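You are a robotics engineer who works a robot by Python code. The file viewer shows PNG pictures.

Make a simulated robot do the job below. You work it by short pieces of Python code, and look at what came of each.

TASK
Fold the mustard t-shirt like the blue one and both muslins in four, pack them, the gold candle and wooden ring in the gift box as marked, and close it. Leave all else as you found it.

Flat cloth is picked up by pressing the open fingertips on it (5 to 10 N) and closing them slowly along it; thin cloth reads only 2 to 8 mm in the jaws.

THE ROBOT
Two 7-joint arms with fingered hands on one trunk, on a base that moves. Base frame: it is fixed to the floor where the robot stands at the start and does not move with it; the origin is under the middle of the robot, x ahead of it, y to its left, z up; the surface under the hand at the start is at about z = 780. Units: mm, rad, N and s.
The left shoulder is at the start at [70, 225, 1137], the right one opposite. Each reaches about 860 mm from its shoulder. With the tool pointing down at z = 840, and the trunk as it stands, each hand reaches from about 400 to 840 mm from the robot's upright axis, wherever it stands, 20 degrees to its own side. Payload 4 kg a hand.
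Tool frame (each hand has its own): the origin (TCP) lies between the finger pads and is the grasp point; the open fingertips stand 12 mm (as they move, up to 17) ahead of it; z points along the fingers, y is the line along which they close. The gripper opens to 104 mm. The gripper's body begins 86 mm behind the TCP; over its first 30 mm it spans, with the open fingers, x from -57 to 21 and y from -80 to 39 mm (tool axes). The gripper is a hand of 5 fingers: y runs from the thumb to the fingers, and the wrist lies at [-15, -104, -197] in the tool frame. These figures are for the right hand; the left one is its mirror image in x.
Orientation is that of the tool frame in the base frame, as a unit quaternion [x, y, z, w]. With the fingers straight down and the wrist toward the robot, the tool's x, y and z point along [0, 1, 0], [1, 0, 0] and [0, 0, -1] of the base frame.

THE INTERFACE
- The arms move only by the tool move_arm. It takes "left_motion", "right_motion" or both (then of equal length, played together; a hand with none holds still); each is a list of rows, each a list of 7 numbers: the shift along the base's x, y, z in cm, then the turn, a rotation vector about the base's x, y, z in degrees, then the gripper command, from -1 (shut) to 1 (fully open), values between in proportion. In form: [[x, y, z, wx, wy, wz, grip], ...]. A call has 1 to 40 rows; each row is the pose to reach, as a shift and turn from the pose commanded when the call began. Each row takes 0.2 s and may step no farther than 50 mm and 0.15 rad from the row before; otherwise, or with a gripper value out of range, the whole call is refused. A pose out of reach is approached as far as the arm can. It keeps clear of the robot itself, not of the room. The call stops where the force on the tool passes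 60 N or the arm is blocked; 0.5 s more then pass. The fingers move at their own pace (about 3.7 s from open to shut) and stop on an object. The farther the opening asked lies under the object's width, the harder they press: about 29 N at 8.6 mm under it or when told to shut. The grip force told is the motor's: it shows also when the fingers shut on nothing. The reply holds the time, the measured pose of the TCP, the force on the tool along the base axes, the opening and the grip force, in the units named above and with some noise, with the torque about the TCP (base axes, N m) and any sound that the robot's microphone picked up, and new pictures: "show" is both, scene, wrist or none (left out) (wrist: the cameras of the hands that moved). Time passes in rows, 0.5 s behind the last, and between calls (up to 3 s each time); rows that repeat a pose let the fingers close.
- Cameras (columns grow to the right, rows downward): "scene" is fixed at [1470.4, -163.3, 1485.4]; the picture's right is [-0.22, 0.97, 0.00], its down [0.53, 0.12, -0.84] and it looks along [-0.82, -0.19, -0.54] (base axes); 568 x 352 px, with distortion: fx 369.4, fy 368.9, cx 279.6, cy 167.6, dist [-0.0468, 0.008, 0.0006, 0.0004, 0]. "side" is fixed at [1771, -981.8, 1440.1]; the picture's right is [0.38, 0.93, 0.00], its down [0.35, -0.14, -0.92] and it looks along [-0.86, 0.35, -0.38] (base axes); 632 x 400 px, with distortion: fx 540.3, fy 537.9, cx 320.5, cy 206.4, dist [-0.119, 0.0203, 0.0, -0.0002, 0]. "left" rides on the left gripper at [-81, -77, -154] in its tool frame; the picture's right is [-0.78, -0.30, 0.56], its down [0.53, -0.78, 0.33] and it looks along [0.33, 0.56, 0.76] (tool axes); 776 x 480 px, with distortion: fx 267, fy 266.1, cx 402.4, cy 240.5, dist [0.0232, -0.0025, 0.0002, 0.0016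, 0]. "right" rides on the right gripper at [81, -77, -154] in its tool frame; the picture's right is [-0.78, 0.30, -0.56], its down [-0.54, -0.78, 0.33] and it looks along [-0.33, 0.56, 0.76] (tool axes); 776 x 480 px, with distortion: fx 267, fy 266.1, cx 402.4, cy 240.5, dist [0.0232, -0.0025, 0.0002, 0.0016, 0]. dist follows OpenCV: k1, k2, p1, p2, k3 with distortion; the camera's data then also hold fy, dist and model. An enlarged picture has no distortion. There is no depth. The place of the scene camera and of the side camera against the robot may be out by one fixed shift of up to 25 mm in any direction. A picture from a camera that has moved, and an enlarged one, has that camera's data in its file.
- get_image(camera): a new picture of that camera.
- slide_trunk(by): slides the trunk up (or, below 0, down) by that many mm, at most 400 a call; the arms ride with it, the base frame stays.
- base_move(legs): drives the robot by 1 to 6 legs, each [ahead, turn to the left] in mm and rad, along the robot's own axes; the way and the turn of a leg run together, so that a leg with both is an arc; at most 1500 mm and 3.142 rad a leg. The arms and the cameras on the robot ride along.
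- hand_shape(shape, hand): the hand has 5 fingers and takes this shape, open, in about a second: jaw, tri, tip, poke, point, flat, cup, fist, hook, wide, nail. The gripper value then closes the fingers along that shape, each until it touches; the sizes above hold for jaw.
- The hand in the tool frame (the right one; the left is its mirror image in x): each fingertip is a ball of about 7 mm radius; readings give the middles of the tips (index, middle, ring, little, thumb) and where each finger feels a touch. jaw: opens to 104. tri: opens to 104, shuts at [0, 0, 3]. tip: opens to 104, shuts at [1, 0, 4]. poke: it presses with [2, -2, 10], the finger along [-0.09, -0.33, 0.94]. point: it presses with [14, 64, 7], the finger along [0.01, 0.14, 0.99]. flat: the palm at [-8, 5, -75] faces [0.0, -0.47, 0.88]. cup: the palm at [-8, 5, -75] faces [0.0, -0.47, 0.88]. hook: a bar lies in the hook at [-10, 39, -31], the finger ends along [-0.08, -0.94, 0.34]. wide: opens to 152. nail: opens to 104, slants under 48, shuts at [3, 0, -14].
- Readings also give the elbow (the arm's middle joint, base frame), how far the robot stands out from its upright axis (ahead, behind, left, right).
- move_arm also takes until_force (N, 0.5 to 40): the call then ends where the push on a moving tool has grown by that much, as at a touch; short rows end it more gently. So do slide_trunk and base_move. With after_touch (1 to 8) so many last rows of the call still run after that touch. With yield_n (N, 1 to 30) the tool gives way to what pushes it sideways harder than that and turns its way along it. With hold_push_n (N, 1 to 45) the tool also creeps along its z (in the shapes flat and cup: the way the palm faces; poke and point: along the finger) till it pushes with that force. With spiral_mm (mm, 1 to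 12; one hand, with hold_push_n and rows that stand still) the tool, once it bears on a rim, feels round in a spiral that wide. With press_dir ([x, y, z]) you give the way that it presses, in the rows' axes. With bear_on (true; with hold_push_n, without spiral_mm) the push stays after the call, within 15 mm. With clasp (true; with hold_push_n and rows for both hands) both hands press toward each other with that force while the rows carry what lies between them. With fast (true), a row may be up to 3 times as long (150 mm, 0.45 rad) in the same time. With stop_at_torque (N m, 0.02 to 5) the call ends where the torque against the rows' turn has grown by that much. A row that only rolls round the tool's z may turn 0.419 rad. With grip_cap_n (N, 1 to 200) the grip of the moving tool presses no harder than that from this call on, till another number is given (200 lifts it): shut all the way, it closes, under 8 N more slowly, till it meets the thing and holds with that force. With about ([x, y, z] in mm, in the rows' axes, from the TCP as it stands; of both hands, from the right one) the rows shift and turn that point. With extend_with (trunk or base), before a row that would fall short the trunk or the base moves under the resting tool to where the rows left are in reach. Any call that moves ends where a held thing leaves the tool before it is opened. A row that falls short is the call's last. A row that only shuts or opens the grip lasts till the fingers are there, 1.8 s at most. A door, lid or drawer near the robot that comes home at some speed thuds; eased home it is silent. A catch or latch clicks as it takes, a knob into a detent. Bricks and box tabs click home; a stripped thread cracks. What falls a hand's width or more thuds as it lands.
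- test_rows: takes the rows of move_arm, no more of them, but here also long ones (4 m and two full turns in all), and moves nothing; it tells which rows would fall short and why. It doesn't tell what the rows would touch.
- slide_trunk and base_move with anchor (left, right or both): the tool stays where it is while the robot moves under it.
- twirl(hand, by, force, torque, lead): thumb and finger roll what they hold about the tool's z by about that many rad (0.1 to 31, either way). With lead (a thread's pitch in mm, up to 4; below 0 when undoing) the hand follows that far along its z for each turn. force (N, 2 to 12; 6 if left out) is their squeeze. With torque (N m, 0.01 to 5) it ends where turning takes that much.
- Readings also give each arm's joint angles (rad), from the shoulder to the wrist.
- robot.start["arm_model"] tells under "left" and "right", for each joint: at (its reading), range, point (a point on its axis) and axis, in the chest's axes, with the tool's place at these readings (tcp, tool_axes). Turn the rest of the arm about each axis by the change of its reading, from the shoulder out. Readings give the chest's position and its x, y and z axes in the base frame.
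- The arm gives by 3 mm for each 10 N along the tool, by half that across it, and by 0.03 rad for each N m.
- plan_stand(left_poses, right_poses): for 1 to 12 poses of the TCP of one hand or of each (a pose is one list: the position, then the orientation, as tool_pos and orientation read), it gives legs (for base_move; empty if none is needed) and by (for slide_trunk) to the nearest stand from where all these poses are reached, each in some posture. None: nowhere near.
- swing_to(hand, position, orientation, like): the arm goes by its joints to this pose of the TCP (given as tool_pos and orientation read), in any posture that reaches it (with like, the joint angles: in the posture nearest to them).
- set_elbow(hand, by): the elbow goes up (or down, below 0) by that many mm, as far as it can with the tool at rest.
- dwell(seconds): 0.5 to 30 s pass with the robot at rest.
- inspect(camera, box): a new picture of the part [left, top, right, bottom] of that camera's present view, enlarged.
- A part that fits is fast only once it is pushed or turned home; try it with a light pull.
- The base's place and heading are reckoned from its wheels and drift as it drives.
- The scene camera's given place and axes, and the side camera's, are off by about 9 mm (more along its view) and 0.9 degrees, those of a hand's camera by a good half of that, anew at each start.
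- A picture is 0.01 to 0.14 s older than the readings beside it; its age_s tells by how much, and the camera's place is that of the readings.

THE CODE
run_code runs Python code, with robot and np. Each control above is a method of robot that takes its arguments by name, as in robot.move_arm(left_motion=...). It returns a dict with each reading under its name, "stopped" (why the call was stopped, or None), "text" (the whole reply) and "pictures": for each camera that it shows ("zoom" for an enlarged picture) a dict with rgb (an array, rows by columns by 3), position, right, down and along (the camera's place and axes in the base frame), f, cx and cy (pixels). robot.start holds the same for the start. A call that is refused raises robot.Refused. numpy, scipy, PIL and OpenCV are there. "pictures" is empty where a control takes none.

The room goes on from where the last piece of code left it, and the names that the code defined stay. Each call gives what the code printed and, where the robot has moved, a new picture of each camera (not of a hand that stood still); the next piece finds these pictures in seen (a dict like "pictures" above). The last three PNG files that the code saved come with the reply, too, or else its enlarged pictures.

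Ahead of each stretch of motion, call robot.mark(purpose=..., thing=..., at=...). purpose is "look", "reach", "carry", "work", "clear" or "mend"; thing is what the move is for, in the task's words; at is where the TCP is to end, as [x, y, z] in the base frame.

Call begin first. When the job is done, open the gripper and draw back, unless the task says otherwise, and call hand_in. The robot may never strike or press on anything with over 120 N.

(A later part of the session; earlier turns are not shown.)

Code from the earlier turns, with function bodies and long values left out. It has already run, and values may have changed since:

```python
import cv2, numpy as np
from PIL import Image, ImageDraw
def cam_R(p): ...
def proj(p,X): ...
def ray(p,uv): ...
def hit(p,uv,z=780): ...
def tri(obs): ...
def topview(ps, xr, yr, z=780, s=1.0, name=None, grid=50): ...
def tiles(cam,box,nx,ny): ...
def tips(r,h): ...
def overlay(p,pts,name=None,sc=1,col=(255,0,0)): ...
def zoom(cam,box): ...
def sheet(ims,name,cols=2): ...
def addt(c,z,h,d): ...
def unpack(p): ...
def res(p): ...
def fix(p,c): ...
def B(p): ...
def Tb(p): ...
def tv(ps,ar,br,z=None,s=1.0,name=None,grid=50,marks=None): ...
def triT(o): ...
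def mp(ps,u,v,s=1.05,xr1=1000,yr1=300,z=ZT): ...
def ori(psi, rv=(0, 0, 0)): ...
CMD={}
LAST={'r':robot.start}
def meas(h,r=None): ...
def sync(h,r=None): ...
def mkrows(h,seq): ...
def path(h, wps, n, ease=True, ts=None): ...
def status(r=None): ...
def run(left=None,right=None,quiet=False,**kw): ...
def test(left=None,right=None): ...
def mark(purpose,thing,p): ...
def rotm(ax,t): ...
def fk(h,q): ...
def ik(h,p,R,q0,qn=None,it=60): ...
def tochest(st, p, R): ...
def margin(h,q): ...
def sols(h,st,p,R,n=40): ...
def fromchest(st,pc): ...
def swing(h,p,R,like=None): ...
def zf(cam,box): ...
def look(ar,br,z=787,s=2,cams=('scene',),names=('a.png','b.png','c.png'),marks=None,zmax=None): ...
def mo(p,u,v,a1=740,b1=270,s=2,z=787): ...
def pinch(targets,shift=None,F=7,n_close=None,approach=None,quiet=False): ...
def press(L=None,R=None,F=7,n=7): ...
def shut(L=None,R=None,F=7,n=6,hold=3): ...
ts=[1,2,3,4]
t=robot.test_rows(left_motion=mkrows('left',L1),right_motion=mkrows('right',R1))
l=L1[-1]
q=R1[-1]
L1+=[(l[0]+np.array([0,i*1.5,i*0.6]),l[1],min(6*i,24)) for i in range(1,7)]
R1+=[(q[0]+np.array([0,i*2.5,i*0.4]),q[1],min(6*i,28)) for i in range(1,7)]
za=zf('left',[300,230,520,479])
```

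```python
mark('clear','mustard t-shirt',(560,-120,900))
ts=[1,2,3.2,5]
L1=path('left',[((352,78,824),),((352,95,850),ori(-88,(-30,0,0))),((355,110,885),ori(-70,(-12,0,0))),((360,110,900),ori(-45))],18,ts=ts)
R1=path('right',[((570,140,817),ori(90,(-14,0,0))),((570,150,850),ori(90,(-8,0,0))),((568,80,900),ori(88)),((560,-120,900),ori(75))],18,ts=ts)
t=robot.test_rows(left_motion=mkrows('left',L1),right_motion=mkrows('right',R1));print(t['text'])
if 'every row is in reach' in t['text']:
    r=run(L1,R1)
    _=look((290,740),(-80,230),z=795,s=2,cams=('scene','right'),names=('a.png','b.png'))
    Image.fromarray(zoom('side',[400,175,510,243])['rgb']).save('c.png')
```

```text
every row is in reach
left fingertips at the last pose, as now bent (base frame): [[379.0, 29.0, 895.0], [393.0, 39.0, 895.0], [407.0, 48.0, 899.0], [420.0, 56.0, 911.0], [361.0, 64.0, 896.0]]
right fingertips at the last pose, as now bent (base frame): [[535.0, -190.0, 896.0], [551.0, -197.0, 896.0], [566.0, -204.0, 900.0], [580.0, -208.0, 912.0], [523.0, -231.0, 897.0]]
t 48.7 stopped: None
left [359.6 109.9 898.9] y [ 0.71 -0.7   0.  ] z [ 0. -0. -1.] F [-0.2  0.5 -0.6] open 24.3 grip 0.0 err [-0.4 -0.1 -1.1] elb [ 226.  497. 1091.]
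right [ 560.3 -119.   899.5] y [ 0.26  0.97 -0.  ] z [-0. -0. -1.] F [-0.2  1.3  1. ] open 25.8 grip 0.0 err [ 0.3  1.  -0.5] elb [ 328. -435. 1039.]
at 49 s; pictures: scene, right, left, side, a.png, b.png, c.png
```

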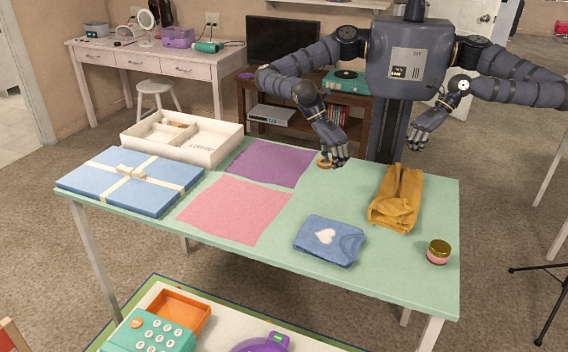

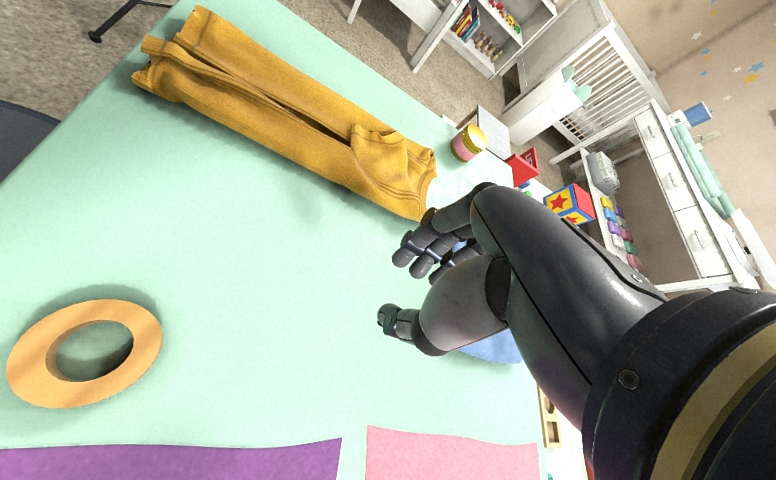

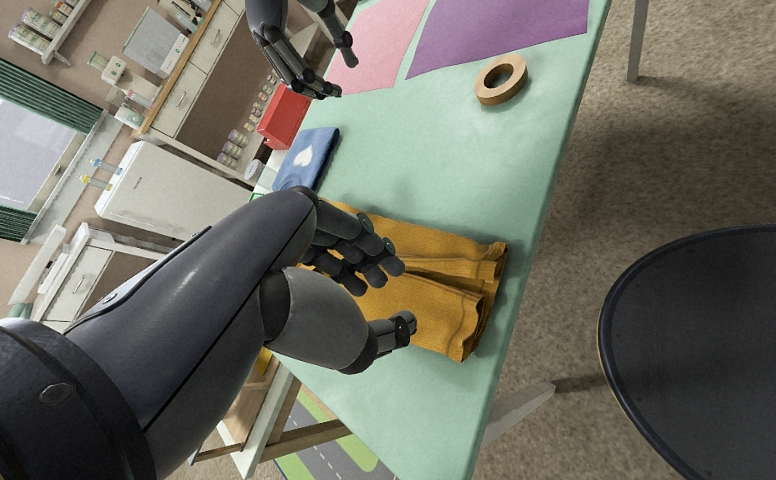

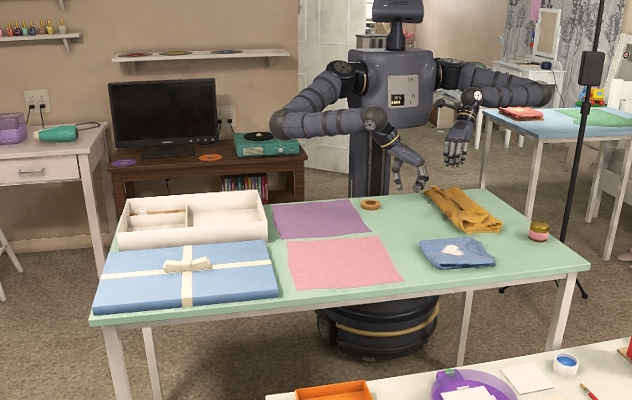

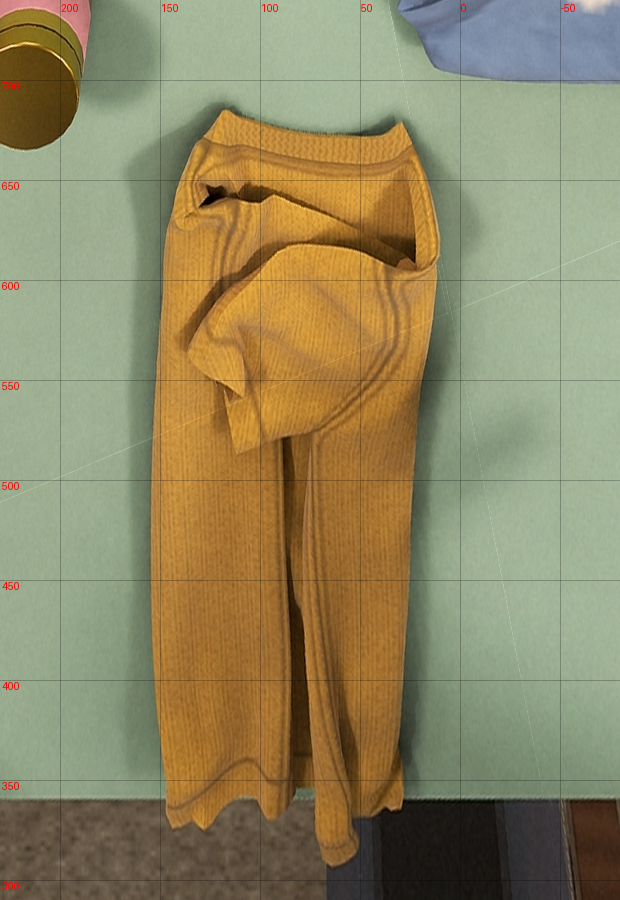

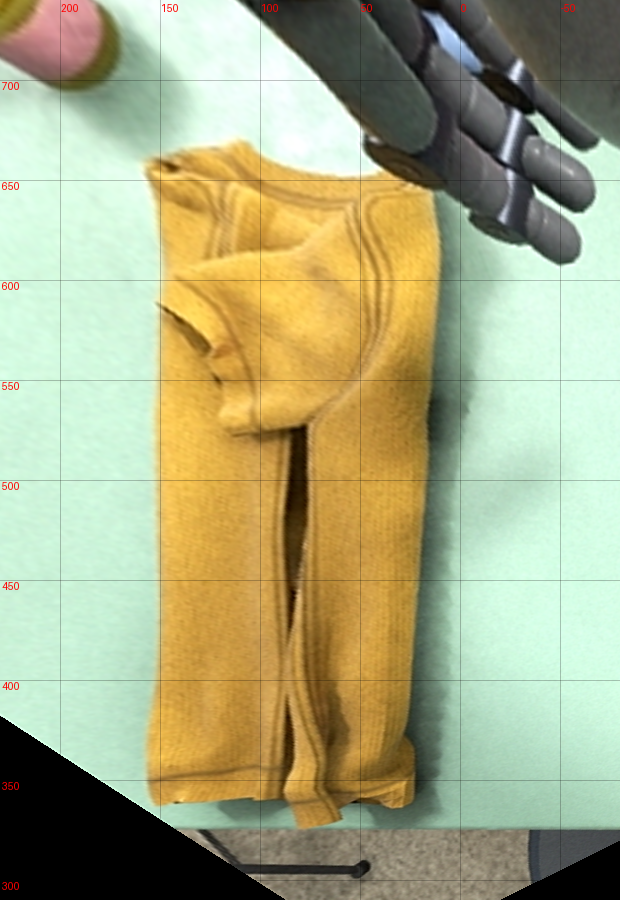

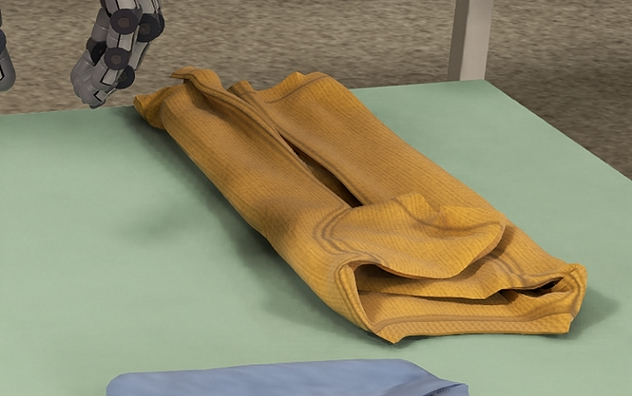

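```python
mark('reach','mustard t-shirt',(580,40,800))
def shape(h,s):
    r=robot.hand_shape(shape=s,hand=h);LAST['r']=r;CMD[h][2]=104.;print(r[h+'_fingertips'],r[h+'_opening']);return r
r=shape('right','flat')
n=np.array([0,-0.47,0.88]);n/=np.linalg.norm(n);f=np.array([0,n[2],-n[1]])
pal=np.array([-8,5,-75.])
for t in r['right_fingertips']+[[-15,-104,-197],[81,-77,-154]]:
    d=np.array(t)-pal;print(np.round([d[0],d@f,d@n],1))
z1=zoom('side',[330,130,450,210]);z2=zoom('scene',[280,90,380,180]);z3=zoom('left',[230,0,400,120])
```

```text
[[11.0, 91.7, -19.5], [-11.3, 99.6, -14.2], [-32.0, 93.1, -18.9], [-54.0, 68.5, -30.0], [47.7, 53.4, -44.8]] 96.0
[ 19.  102.6   8.1]
[ -3.3 112.1   9.1]
[-24.  104.1   8. ]
[-46.   77.2   9.8]
[55.7 56.9  3.8]
[  -7.  -153.6  -56.3]
[  89.  -109.5  -31.1]
at 50 s; pictures: scene, right, side, 138_zoom.png, 139_zoom.png, 140_zoom.png
```

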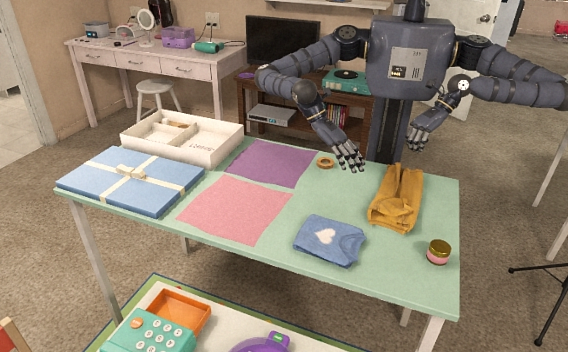

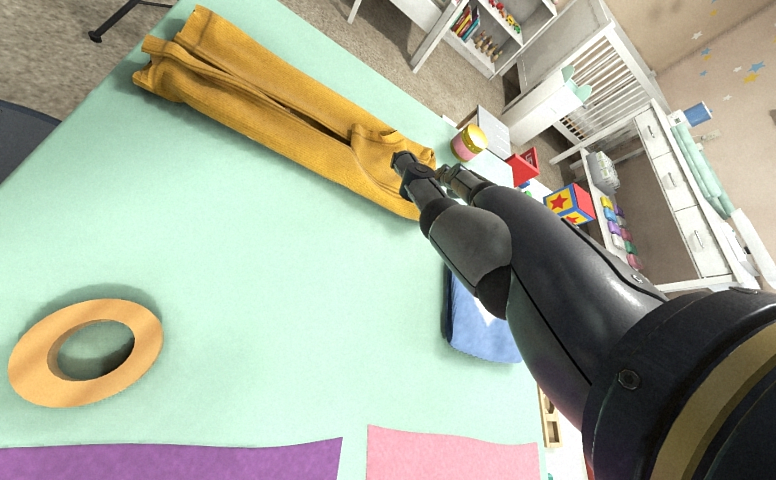

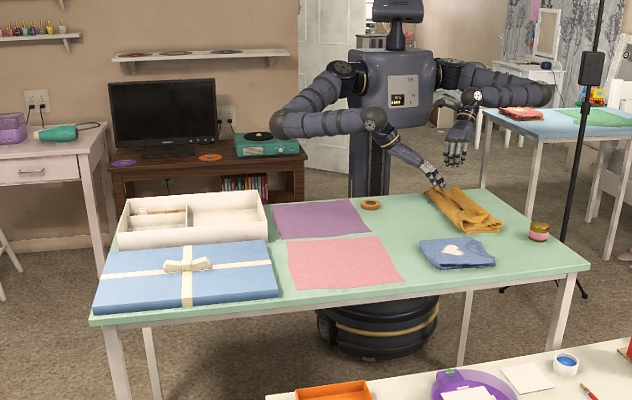

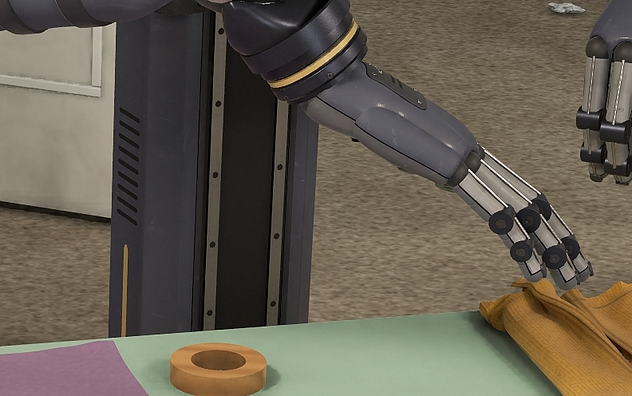

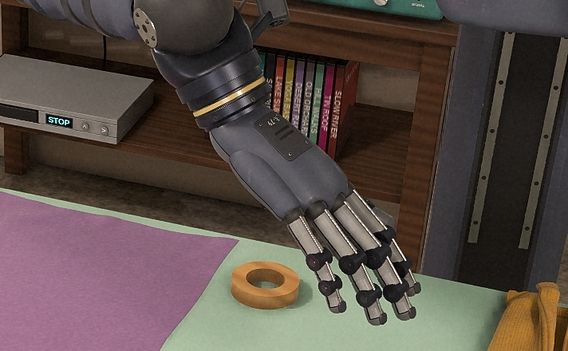

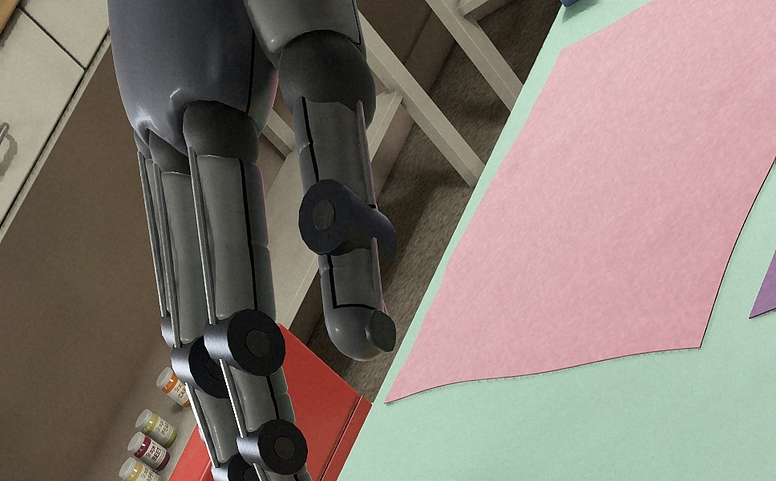

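```python
RF=ori(90,(26,0,0))
L1=path('left',[((362,90,865),ori(-15),34),((366,80,825),ori(0,(0,2,0)),34)],12)
R1=path('right',[((575,10,830),ori(87,(20,0,0))),((580,57,775),RF)],12)
print(ori(0,(0,2,0)).apply([0,-30,0]),ori(0,(0,25,0)).apply([0,0,-100]))
t=test(L1+[((366,80,794),ori(0),34),((440,80,900),ori(0),0),((512,80,925),ori(0,(0,10,0)),0),((622,80,835),ori(0,(0,28,0)),0)],R1+[((580,57,742),RF,104)]*2+[((580,-80,790),RF,104)]*2)
```

```text
[-29.98172481   0.           1.0469849 ] [42.26182617  0.         90.6307787 ]
every row is in reach
left fingertips at the last pose, as now bent (base frame): [[640.0, -34.0, 821.0], [643.0, -17.0, 821.0], [648.0, -1.0, 824.0], [657.0, 13.0, 834.0], [607.0, -22.0, 840.0]]
right fingertips at the last pose, as now bent (base frame): [[560.0, -100.0, 848.0], [583.0, -94.0, 846.0], [603.0, -106.0, 847.0], [620.0, -135.0, 847.0], [518.0, -140.0, 853.0]]
at 50 s; pictures: scene, side
```

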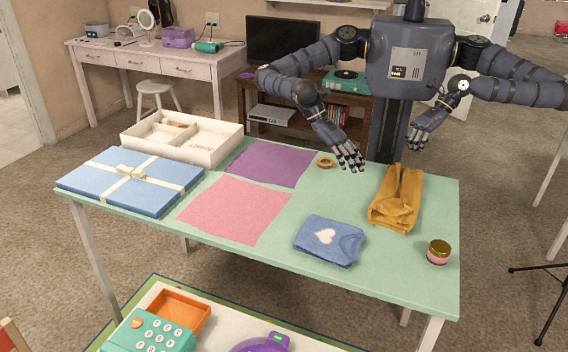

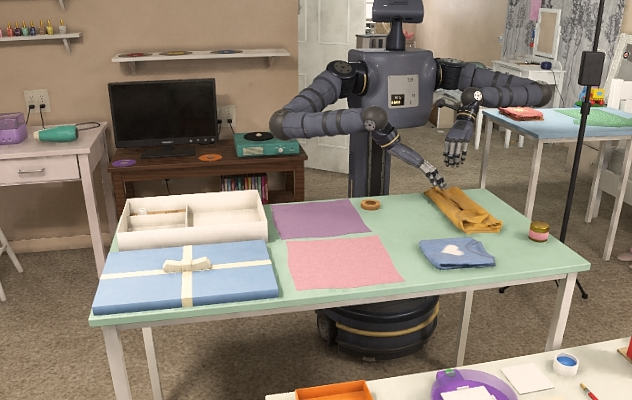

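```python
L1=path('left',[((362,90,865),ori(-15),34),((366,80,815),ori(0,(0,-1.5,0)),34)],12)
R1=path('right',[((577,30,820),ori(88,(22,0,0))),((580,57,760),RF)],12)
run(L1,R1,quiet=True)
press(True,True,F=8,n=9);status()
z1=zoom('scene',[320,130,450,250]);z2=zoom('side',[385,150,535,250]);za=zoom('left',[290,200,500,400])
```

```text
t 54.8 stopped: None
left [366.5  78.8 794. ] y [ 1.   -0.    0.03] z [ 0.03 -0.   -1.  ] F [-0.8  1.   8.2] open 35.0 grip 0.0 err [ 0.5 -1.2  0. ] elb [273. 404. 990.]
right [579.7  57.2 740.9] y [0.   0.9  0.44] z [ 0.01  0.44 -0.9 ] F [0.6 1.8 2.5] open 0.0 grip 0.0 err [-0.3  0.2  0. ] elb [ 338. -294.  916.]
at 55 s; pictures: scene, right, left, side, 146_zoom.png, 147_zoom.png, 148_zoom.png
```

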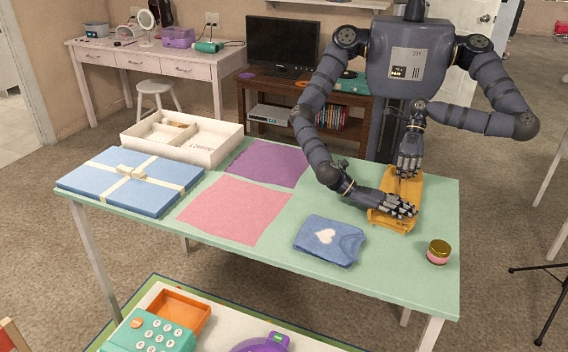

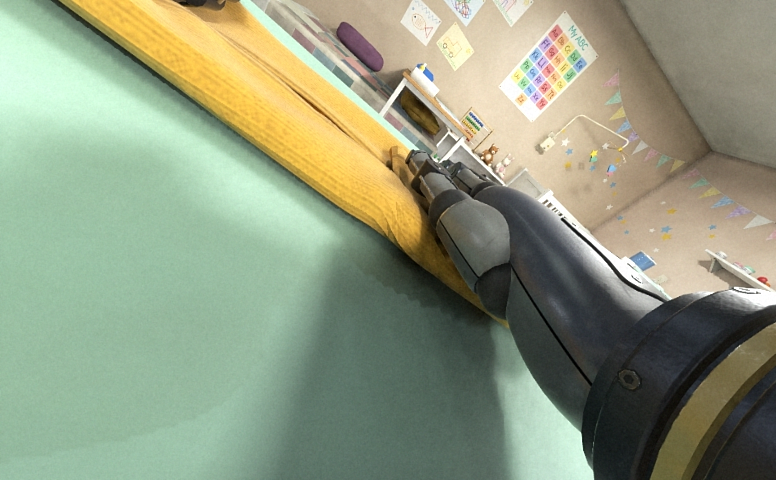

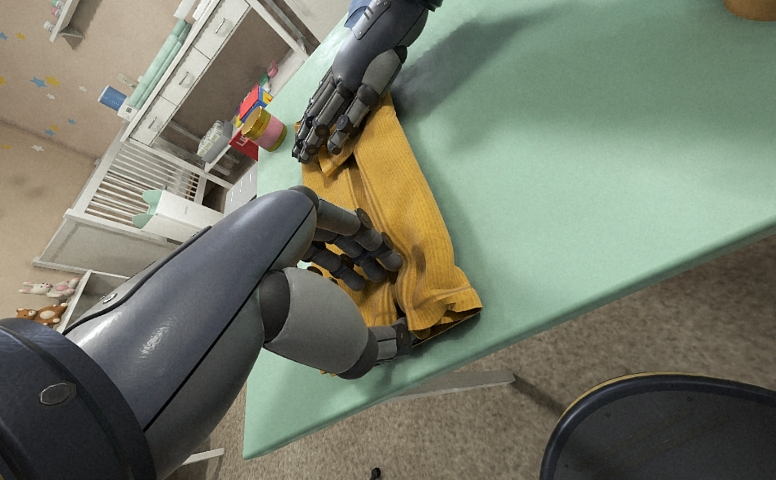

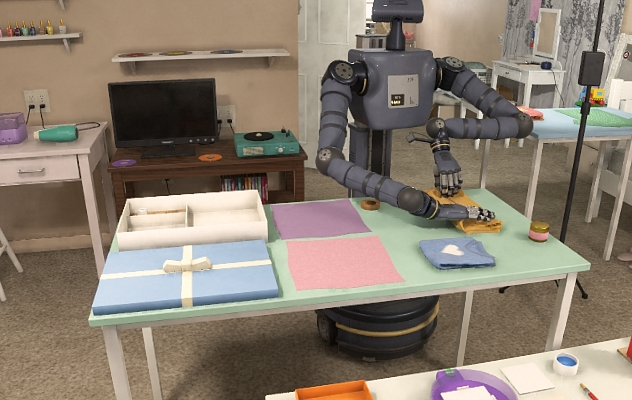

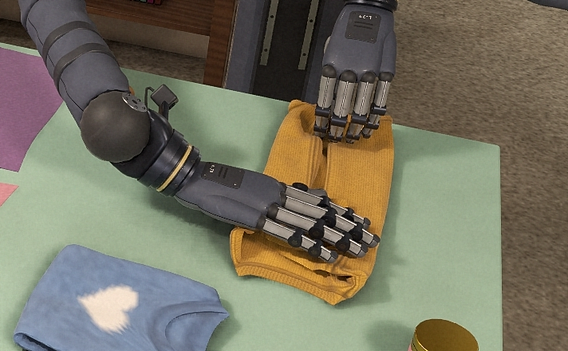

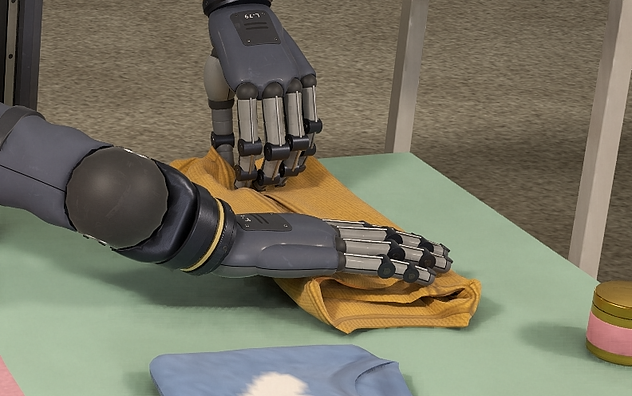

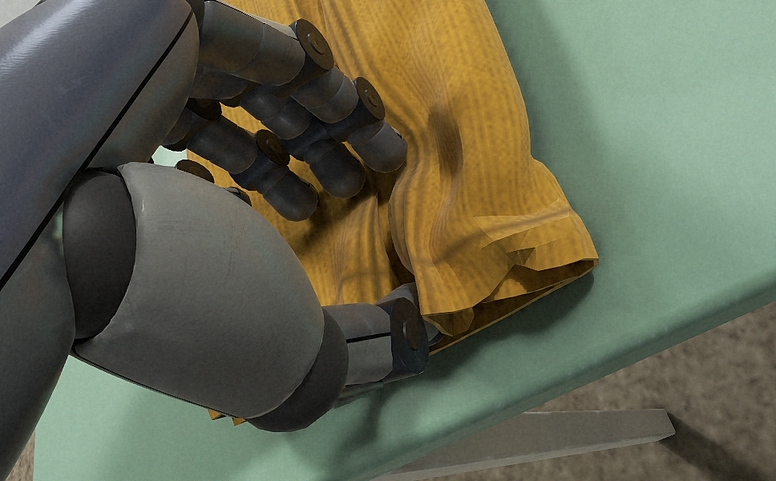

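```python
def shut(L=None,R=None,F=7,n=6,hold=3,**kw):
    a={}
    for h,d in(('left',L),('right',R)):
        if d is not None:
            s=path(h,[(CMD[h][0]+np.array(d,float),None,0)],n,ease=False);a[h]=s+[s[-1]]*hold
    r=run(**a,hold_push_n=F,quiet=True,**kw)
    for h in a:
        p,_=meas(h);CMD[h][0][2]=p[2]-3.3
    status(r);return r
mark('work','mustard t-shirt',(490,80,905))
shut(L=(16,0,0),n=8,grip_cap_n=15)
print(LAST['r']['left_fingertips'])
za=zoom('left',[290,200,500,400])
L1=path('left',[((392,80,825),ori(0)),((430,81,872),ori(0,(0,3,0))),((485,82,905),ori(0,(0,8,0)))],10)
run(L1)
z2=zoom('side',[385,130,535,250]);zb=zoom('left',[290,200,500,400])
```

```text
t 57.5 stopped: None
left [381.7  79.  793.4] y [ 1.   -0.    0.03] z [ 0.03 -0.   -1.  ] F [-3.3 -0.6  7.7] open 8.0 grip 15.0 err [-0.3 -1.   3.3] elb [274. 405. 992.]
right [579.7  57.2 741.3] y [0.   0.9  0.44] z [ 0.01  0.44 -0.9 ] F [0.7 1.7 2.2] open 0.0 grip 0.1 err [-0.3  0.2  0.4] elb [ 338. -294.  916.]
[[-5.5, 9.5, 3.2], [10.3, 7.8, 2.5], [27.3, 6.3, 0.3], [42.6, 7.8, -11.5], [-1.0, -4.0, 0.1]]
t 59.9 stopped: None
left [485.3  81.7 904.7] y [ 0.99 -0.   -0.14] z [-0.14  0.   -0.99] F [-0.  -1.5  0.3] open 5.1 grip 14.8 err [ 0.3 -0.3 -0.3] elb [ 315.  389. 1064.]
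right [580.4  57.1 740.8] y [0.   0.9  0.44] z [ 0.01  0.44 -0.9 ] F [0.9 1.5 2.2] open 0.0 grip 0.0 err [ 0.4  0.1 -0.1] elb [ 338. -294.  916.]
at 60 s; pictures: scene, left, side, 151_zoom.png, 153_zoom.png, 154_zoom.png
```

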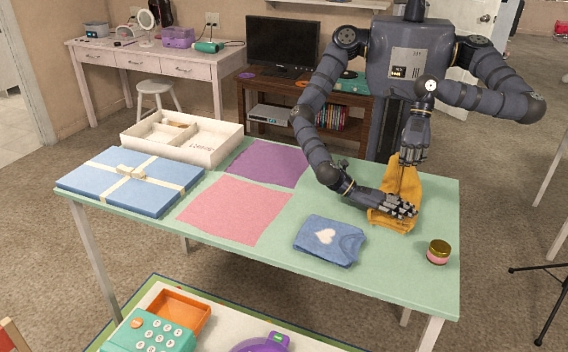

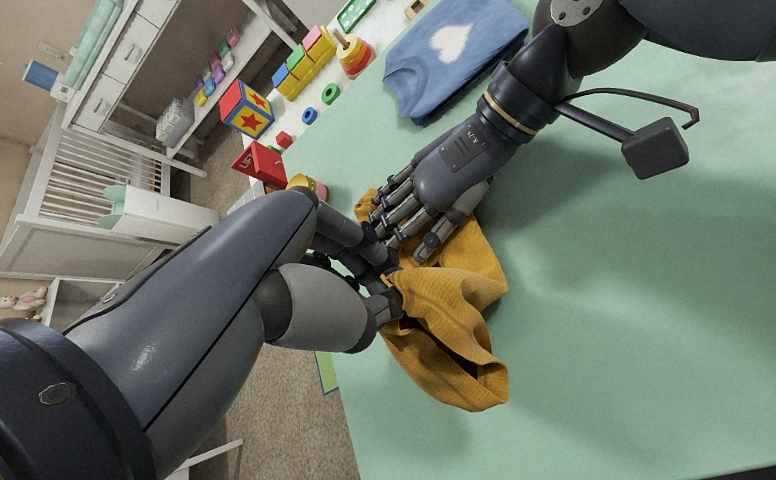

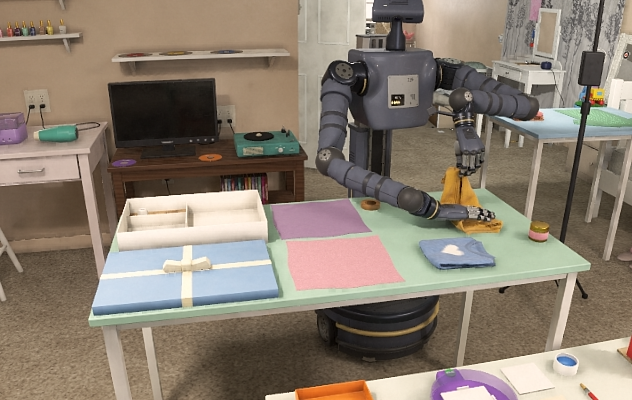

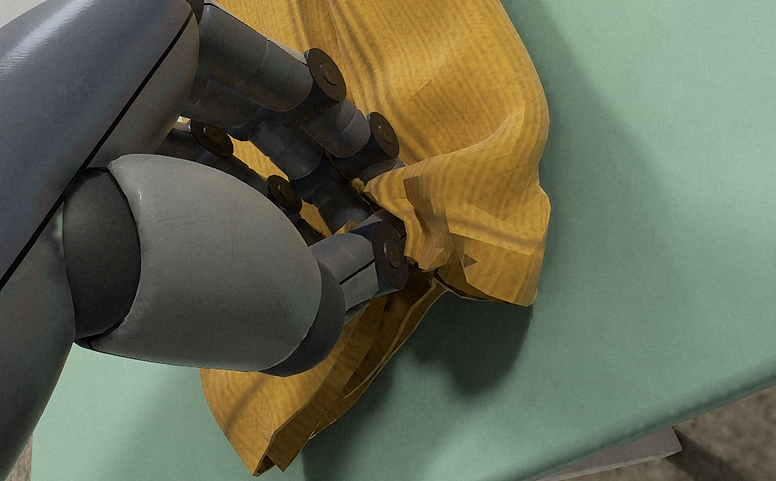

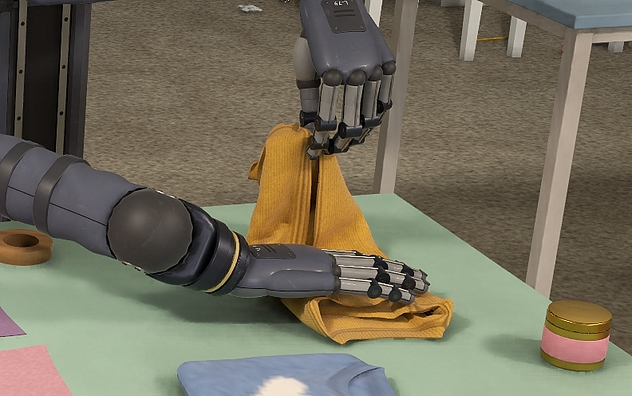

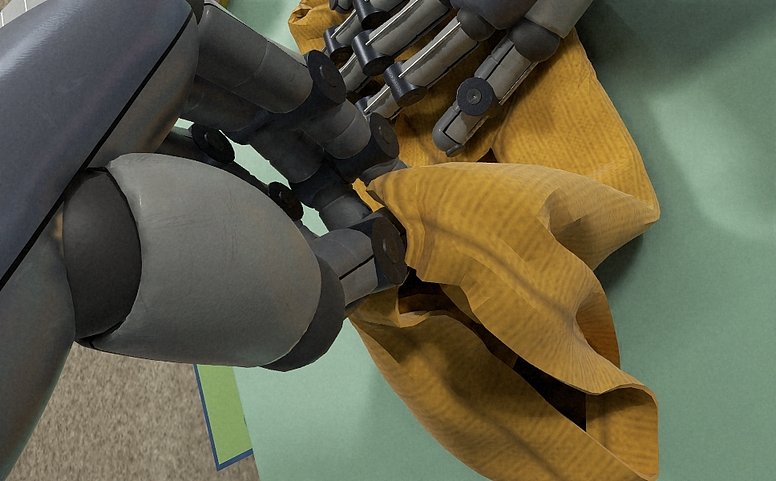

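```python
za=zf('left',[340,200,560,440]);zb=zf('scene',[350,130,450,240]);zc=zf('side',[410,150,520,245]);zd=robot.get_image(camera='right')['pictures']['right']
sheet([Image.fromarray(z['rgb']) for z in(za,zd,zb,zc)],'a.png')
```

```text
at 60 s; pictures: a.png
```

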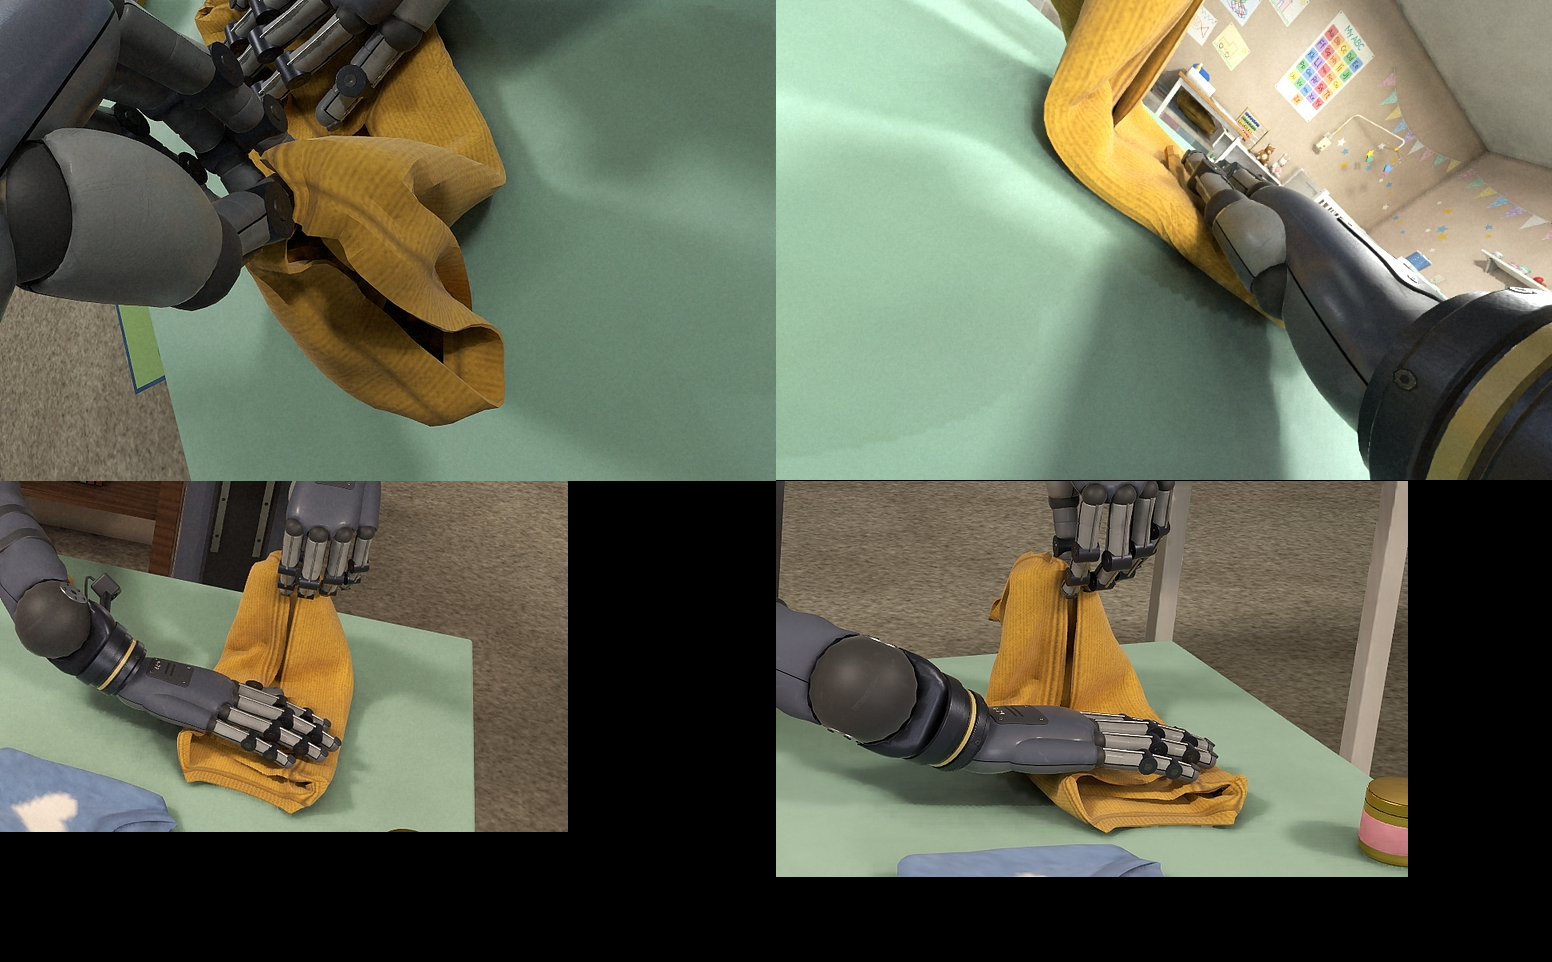

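```python
mark('work','mustard t-shirt',(612,80,846))
ts=[1,2,3,4,5]
R1=path('right',[((582,45,765),),((585,-30,785),),((585,-110,800),),((580,-150,830),ori(90,(15,0,0))),((570,-165,860),ori(85,(5,0,0)))],20,ts=ts)
L1=path('left',[((492,82,908),),((512,82,913),ori(0,(0,12,0))),((550,81,905),ori(0,(0,18,0))),((588,80,878),ori(0,(0,24,0))),((612,80,846),ori(0,(0,28,0)))],20,ts=ts)
run(L1,R1)
za=zf('left',[340,200,560,440]);zb=zf('scene',[350,140,450,250]);zc=zf('side',[410,160,520,250]);zd=robot.get_image(camera='right')['pictures']['right']
sheet([Image.fromarray(z['rgb']) for z in(za,zd,zb,zc)],'a.png')
```

```text
t 64.4 stopped: None
left [612.2  78.9 845. ] y [ 0.89 -0.   -0.46] z [-0.46 -0.   -0.89] F [-1.  -0.3 -0.1] open 5.1 grip 14.8 err [ 0.2 -1.1 -1. ] elb [ 353.  268. 1067.]
right [ 570.  -164.9  859.7] y [0.09 0.99 0.09] z [ 0.    0.09 -1.  ] F [0.1 2.5 1. ] open 0.0 grip 0.0 err [-0.   0.1 -0.3] elb [ 308. -442. 1014.]
at 65 s; pictures: scene, right, left, side, a.png
```

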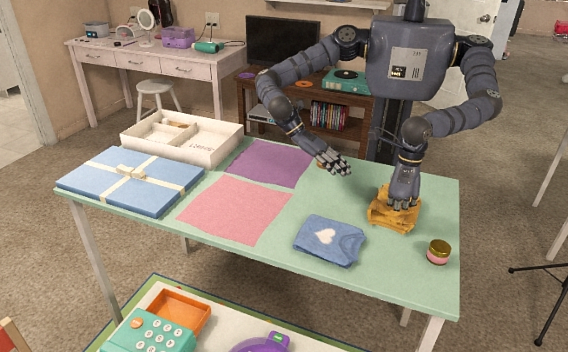

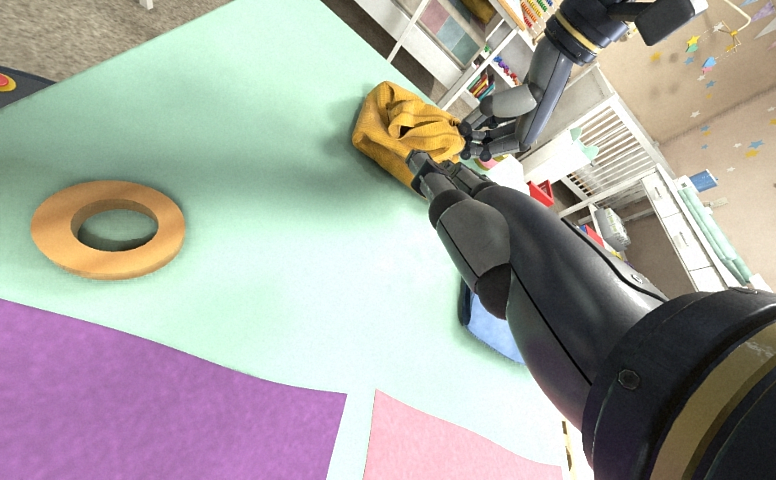

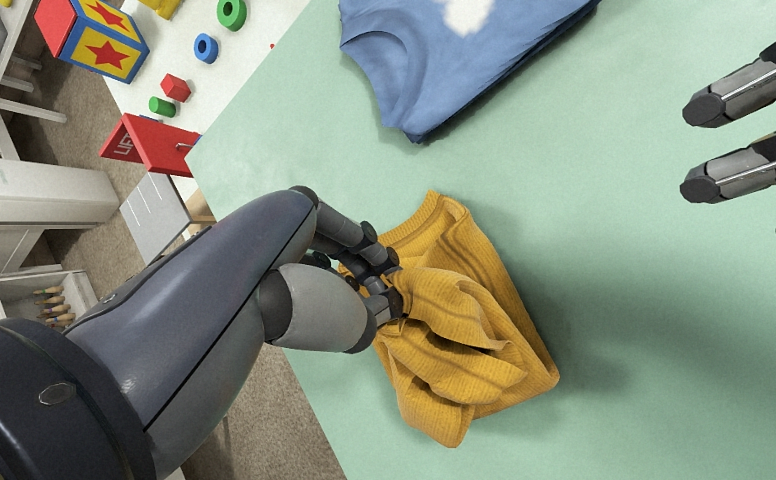

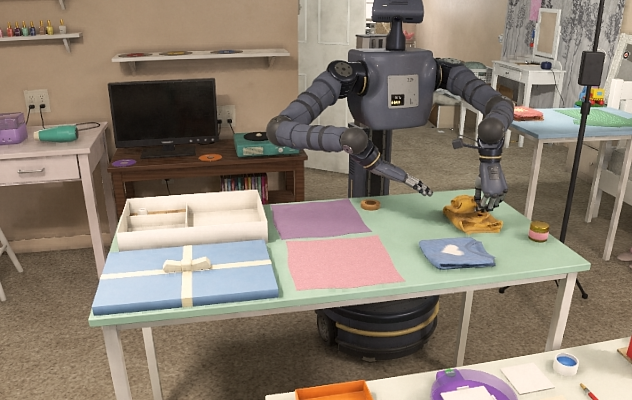

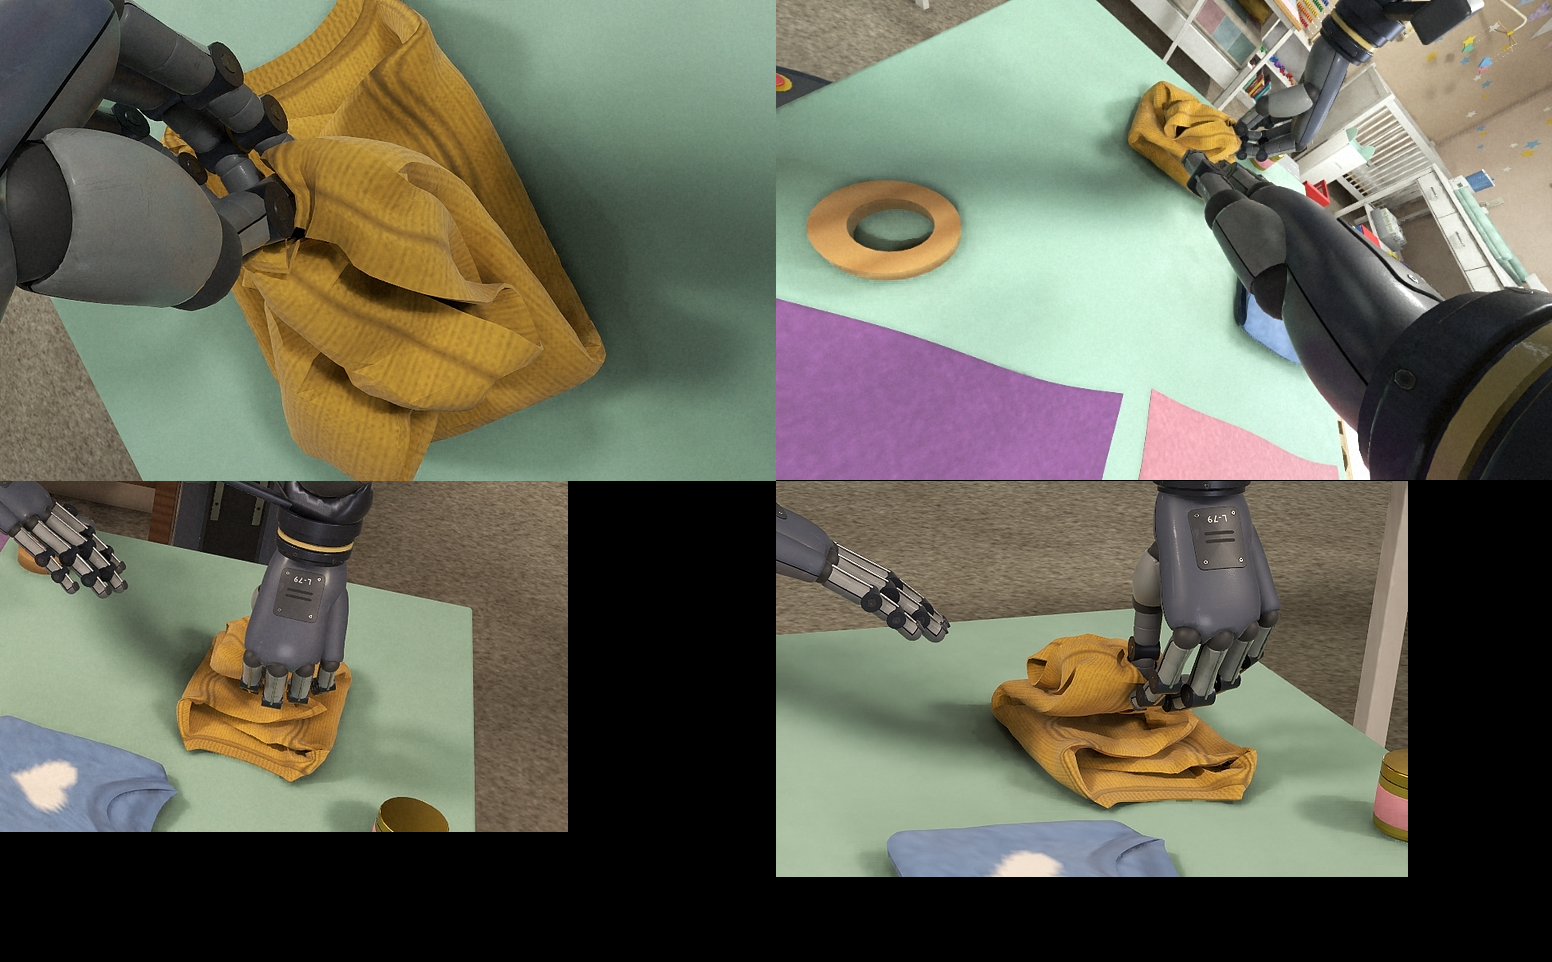

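```python
mark('mend','mustard t-shirt',(380,80,806))
L1=path('left',[((585,80,885),ori(0,(0,22,0))),((535,81,912),ori(0,(0,14,0))),((480,82,906),ori(0,(0,6,0))),((425,81,868),ori(0,(0,0,0))),((392,80,828),ori(0,(0,-3,0))),((378,80,806),ori(0,(0,-3,0)))],22)
run(L1)
za=zf('left',[300,200,560,440]);zb=zf('scene',[350,140,450,250]);zc=zf('side',[400,160,520,250]);zd=zf('right',[200,0,480,200])
sheet([Image.fromarray(z['rgb']) for z in(za,zd,zb,zc)],'a.png')
```

```text
t 69.6 stopped: None
left [377.7  79.1 805.8] y [ 1.   -0.    0.05] z [ 0.05 -0.   -1.  ] F [-0.1 -0.6  0.3] open 5.1 grip 14.6 err [-0.3 -0.9 -0.2] elb [277. 405. 996.]
right [ 570.  -164.9  859.7] y [0.09 0.99 0.09] z [ 0.    0.09 -1.  ] F [-0.2  1.2  0.8] open 0.0 grip 0.1 err [-0.   0.1 -0.3] elb [ 308. -442. 1014.]
at 70 s; pictures: scene, left, side, a.png
```

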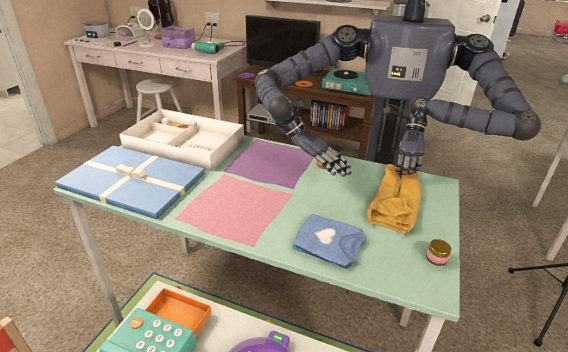

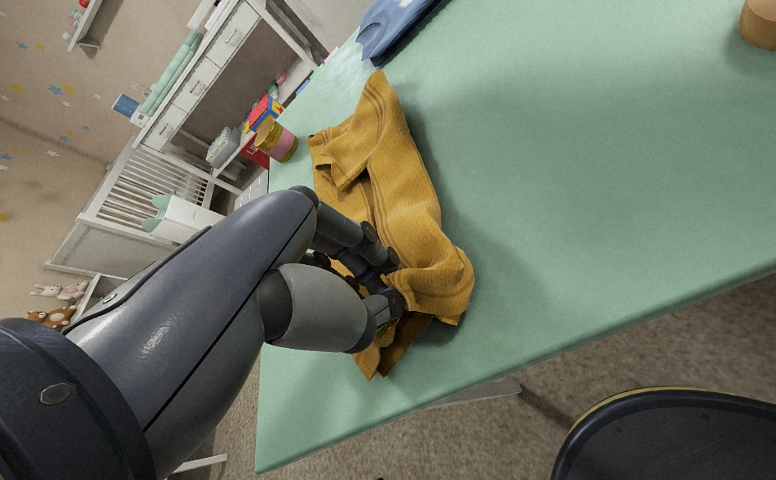

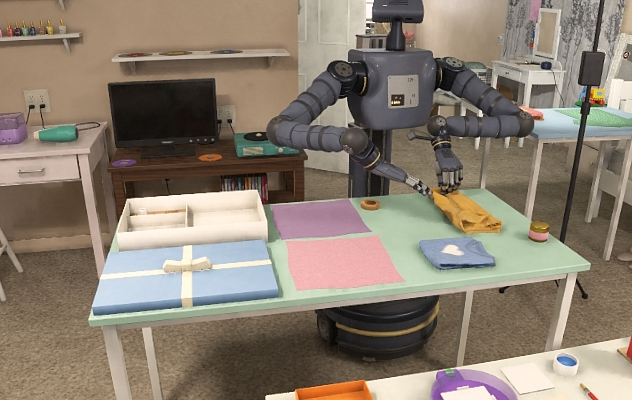

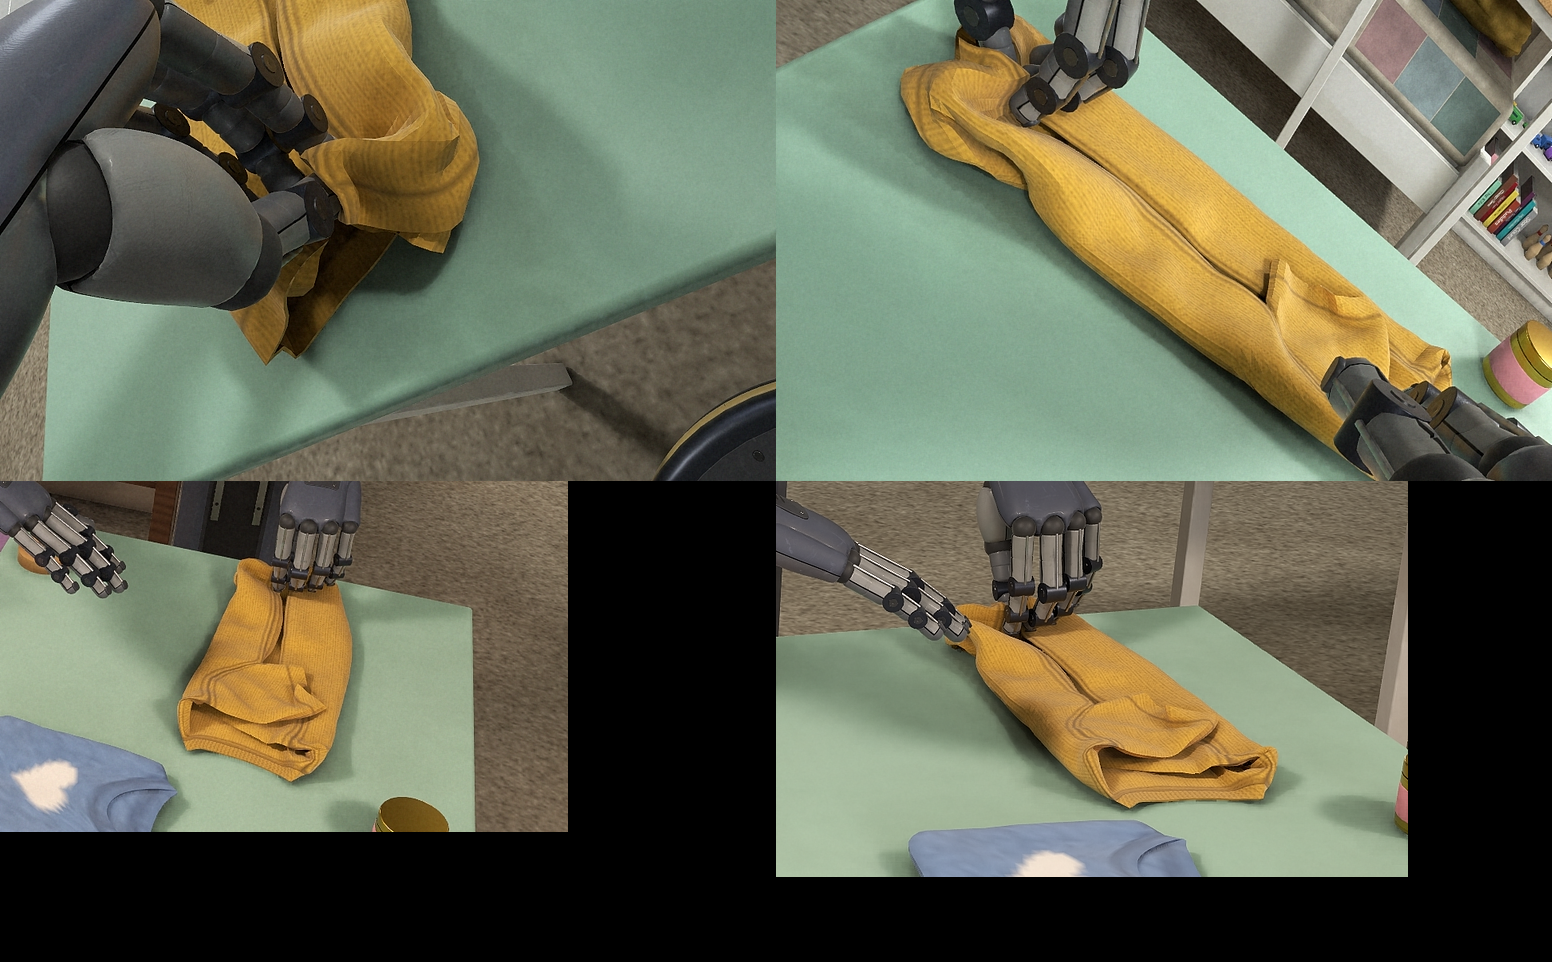

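```python
mark('mend','mustard t-shirt',(365,140,880))
L1=path('left',[((360,80,806),None,36)],7,ease=False)
run(L1,quiet=True)
L1=path('left',[((356,82,850),),((360,120,880),ori(-45)),((365,165,885),ori(-90,(-8,0,0)))],14)
R1=path('right',[((470,-100,890),ori(90)),((400,-60,890),ori(90,(8,0,0)))],14)
t=test(L1,R1)
if 'every row is in reach' in t['text']:
    run(L1,R1)
    _=look((290,740),(-80,230),z=795,s=2,cams=('scene','right','left'))
```

```text
every row is in reach
left fingertips at the last pose, as now bent (base frame): [[377.0, 77.0, 884.0], [394.0, 74.0, 884.0], [411.0, 71.0, 888.0], [424.0, 68.0, 900.0], [392.0, 126.0, 878.0]]
right fingertips at the last pose, as now bent (base frame): [[388.0, -33.0, 927.0], [412.0, -27.0, 924.0], [431.0, -39.0, 928.0], [450.0, -66.0, 936.0], [352.0, -71.0, 945.0]]
Traceback (most recent call last):
  File "code41", line 9, in <module>
    run(L1,R1)
    ~~~^^^^^^^
  File "code10", line 50, in run
    r=robot.move_arm(**a,**kw);LAST['r']=r
Refused: row 7 steps farther than a row can; nothing moved
at 72 s; pictures: scene, left, side
```

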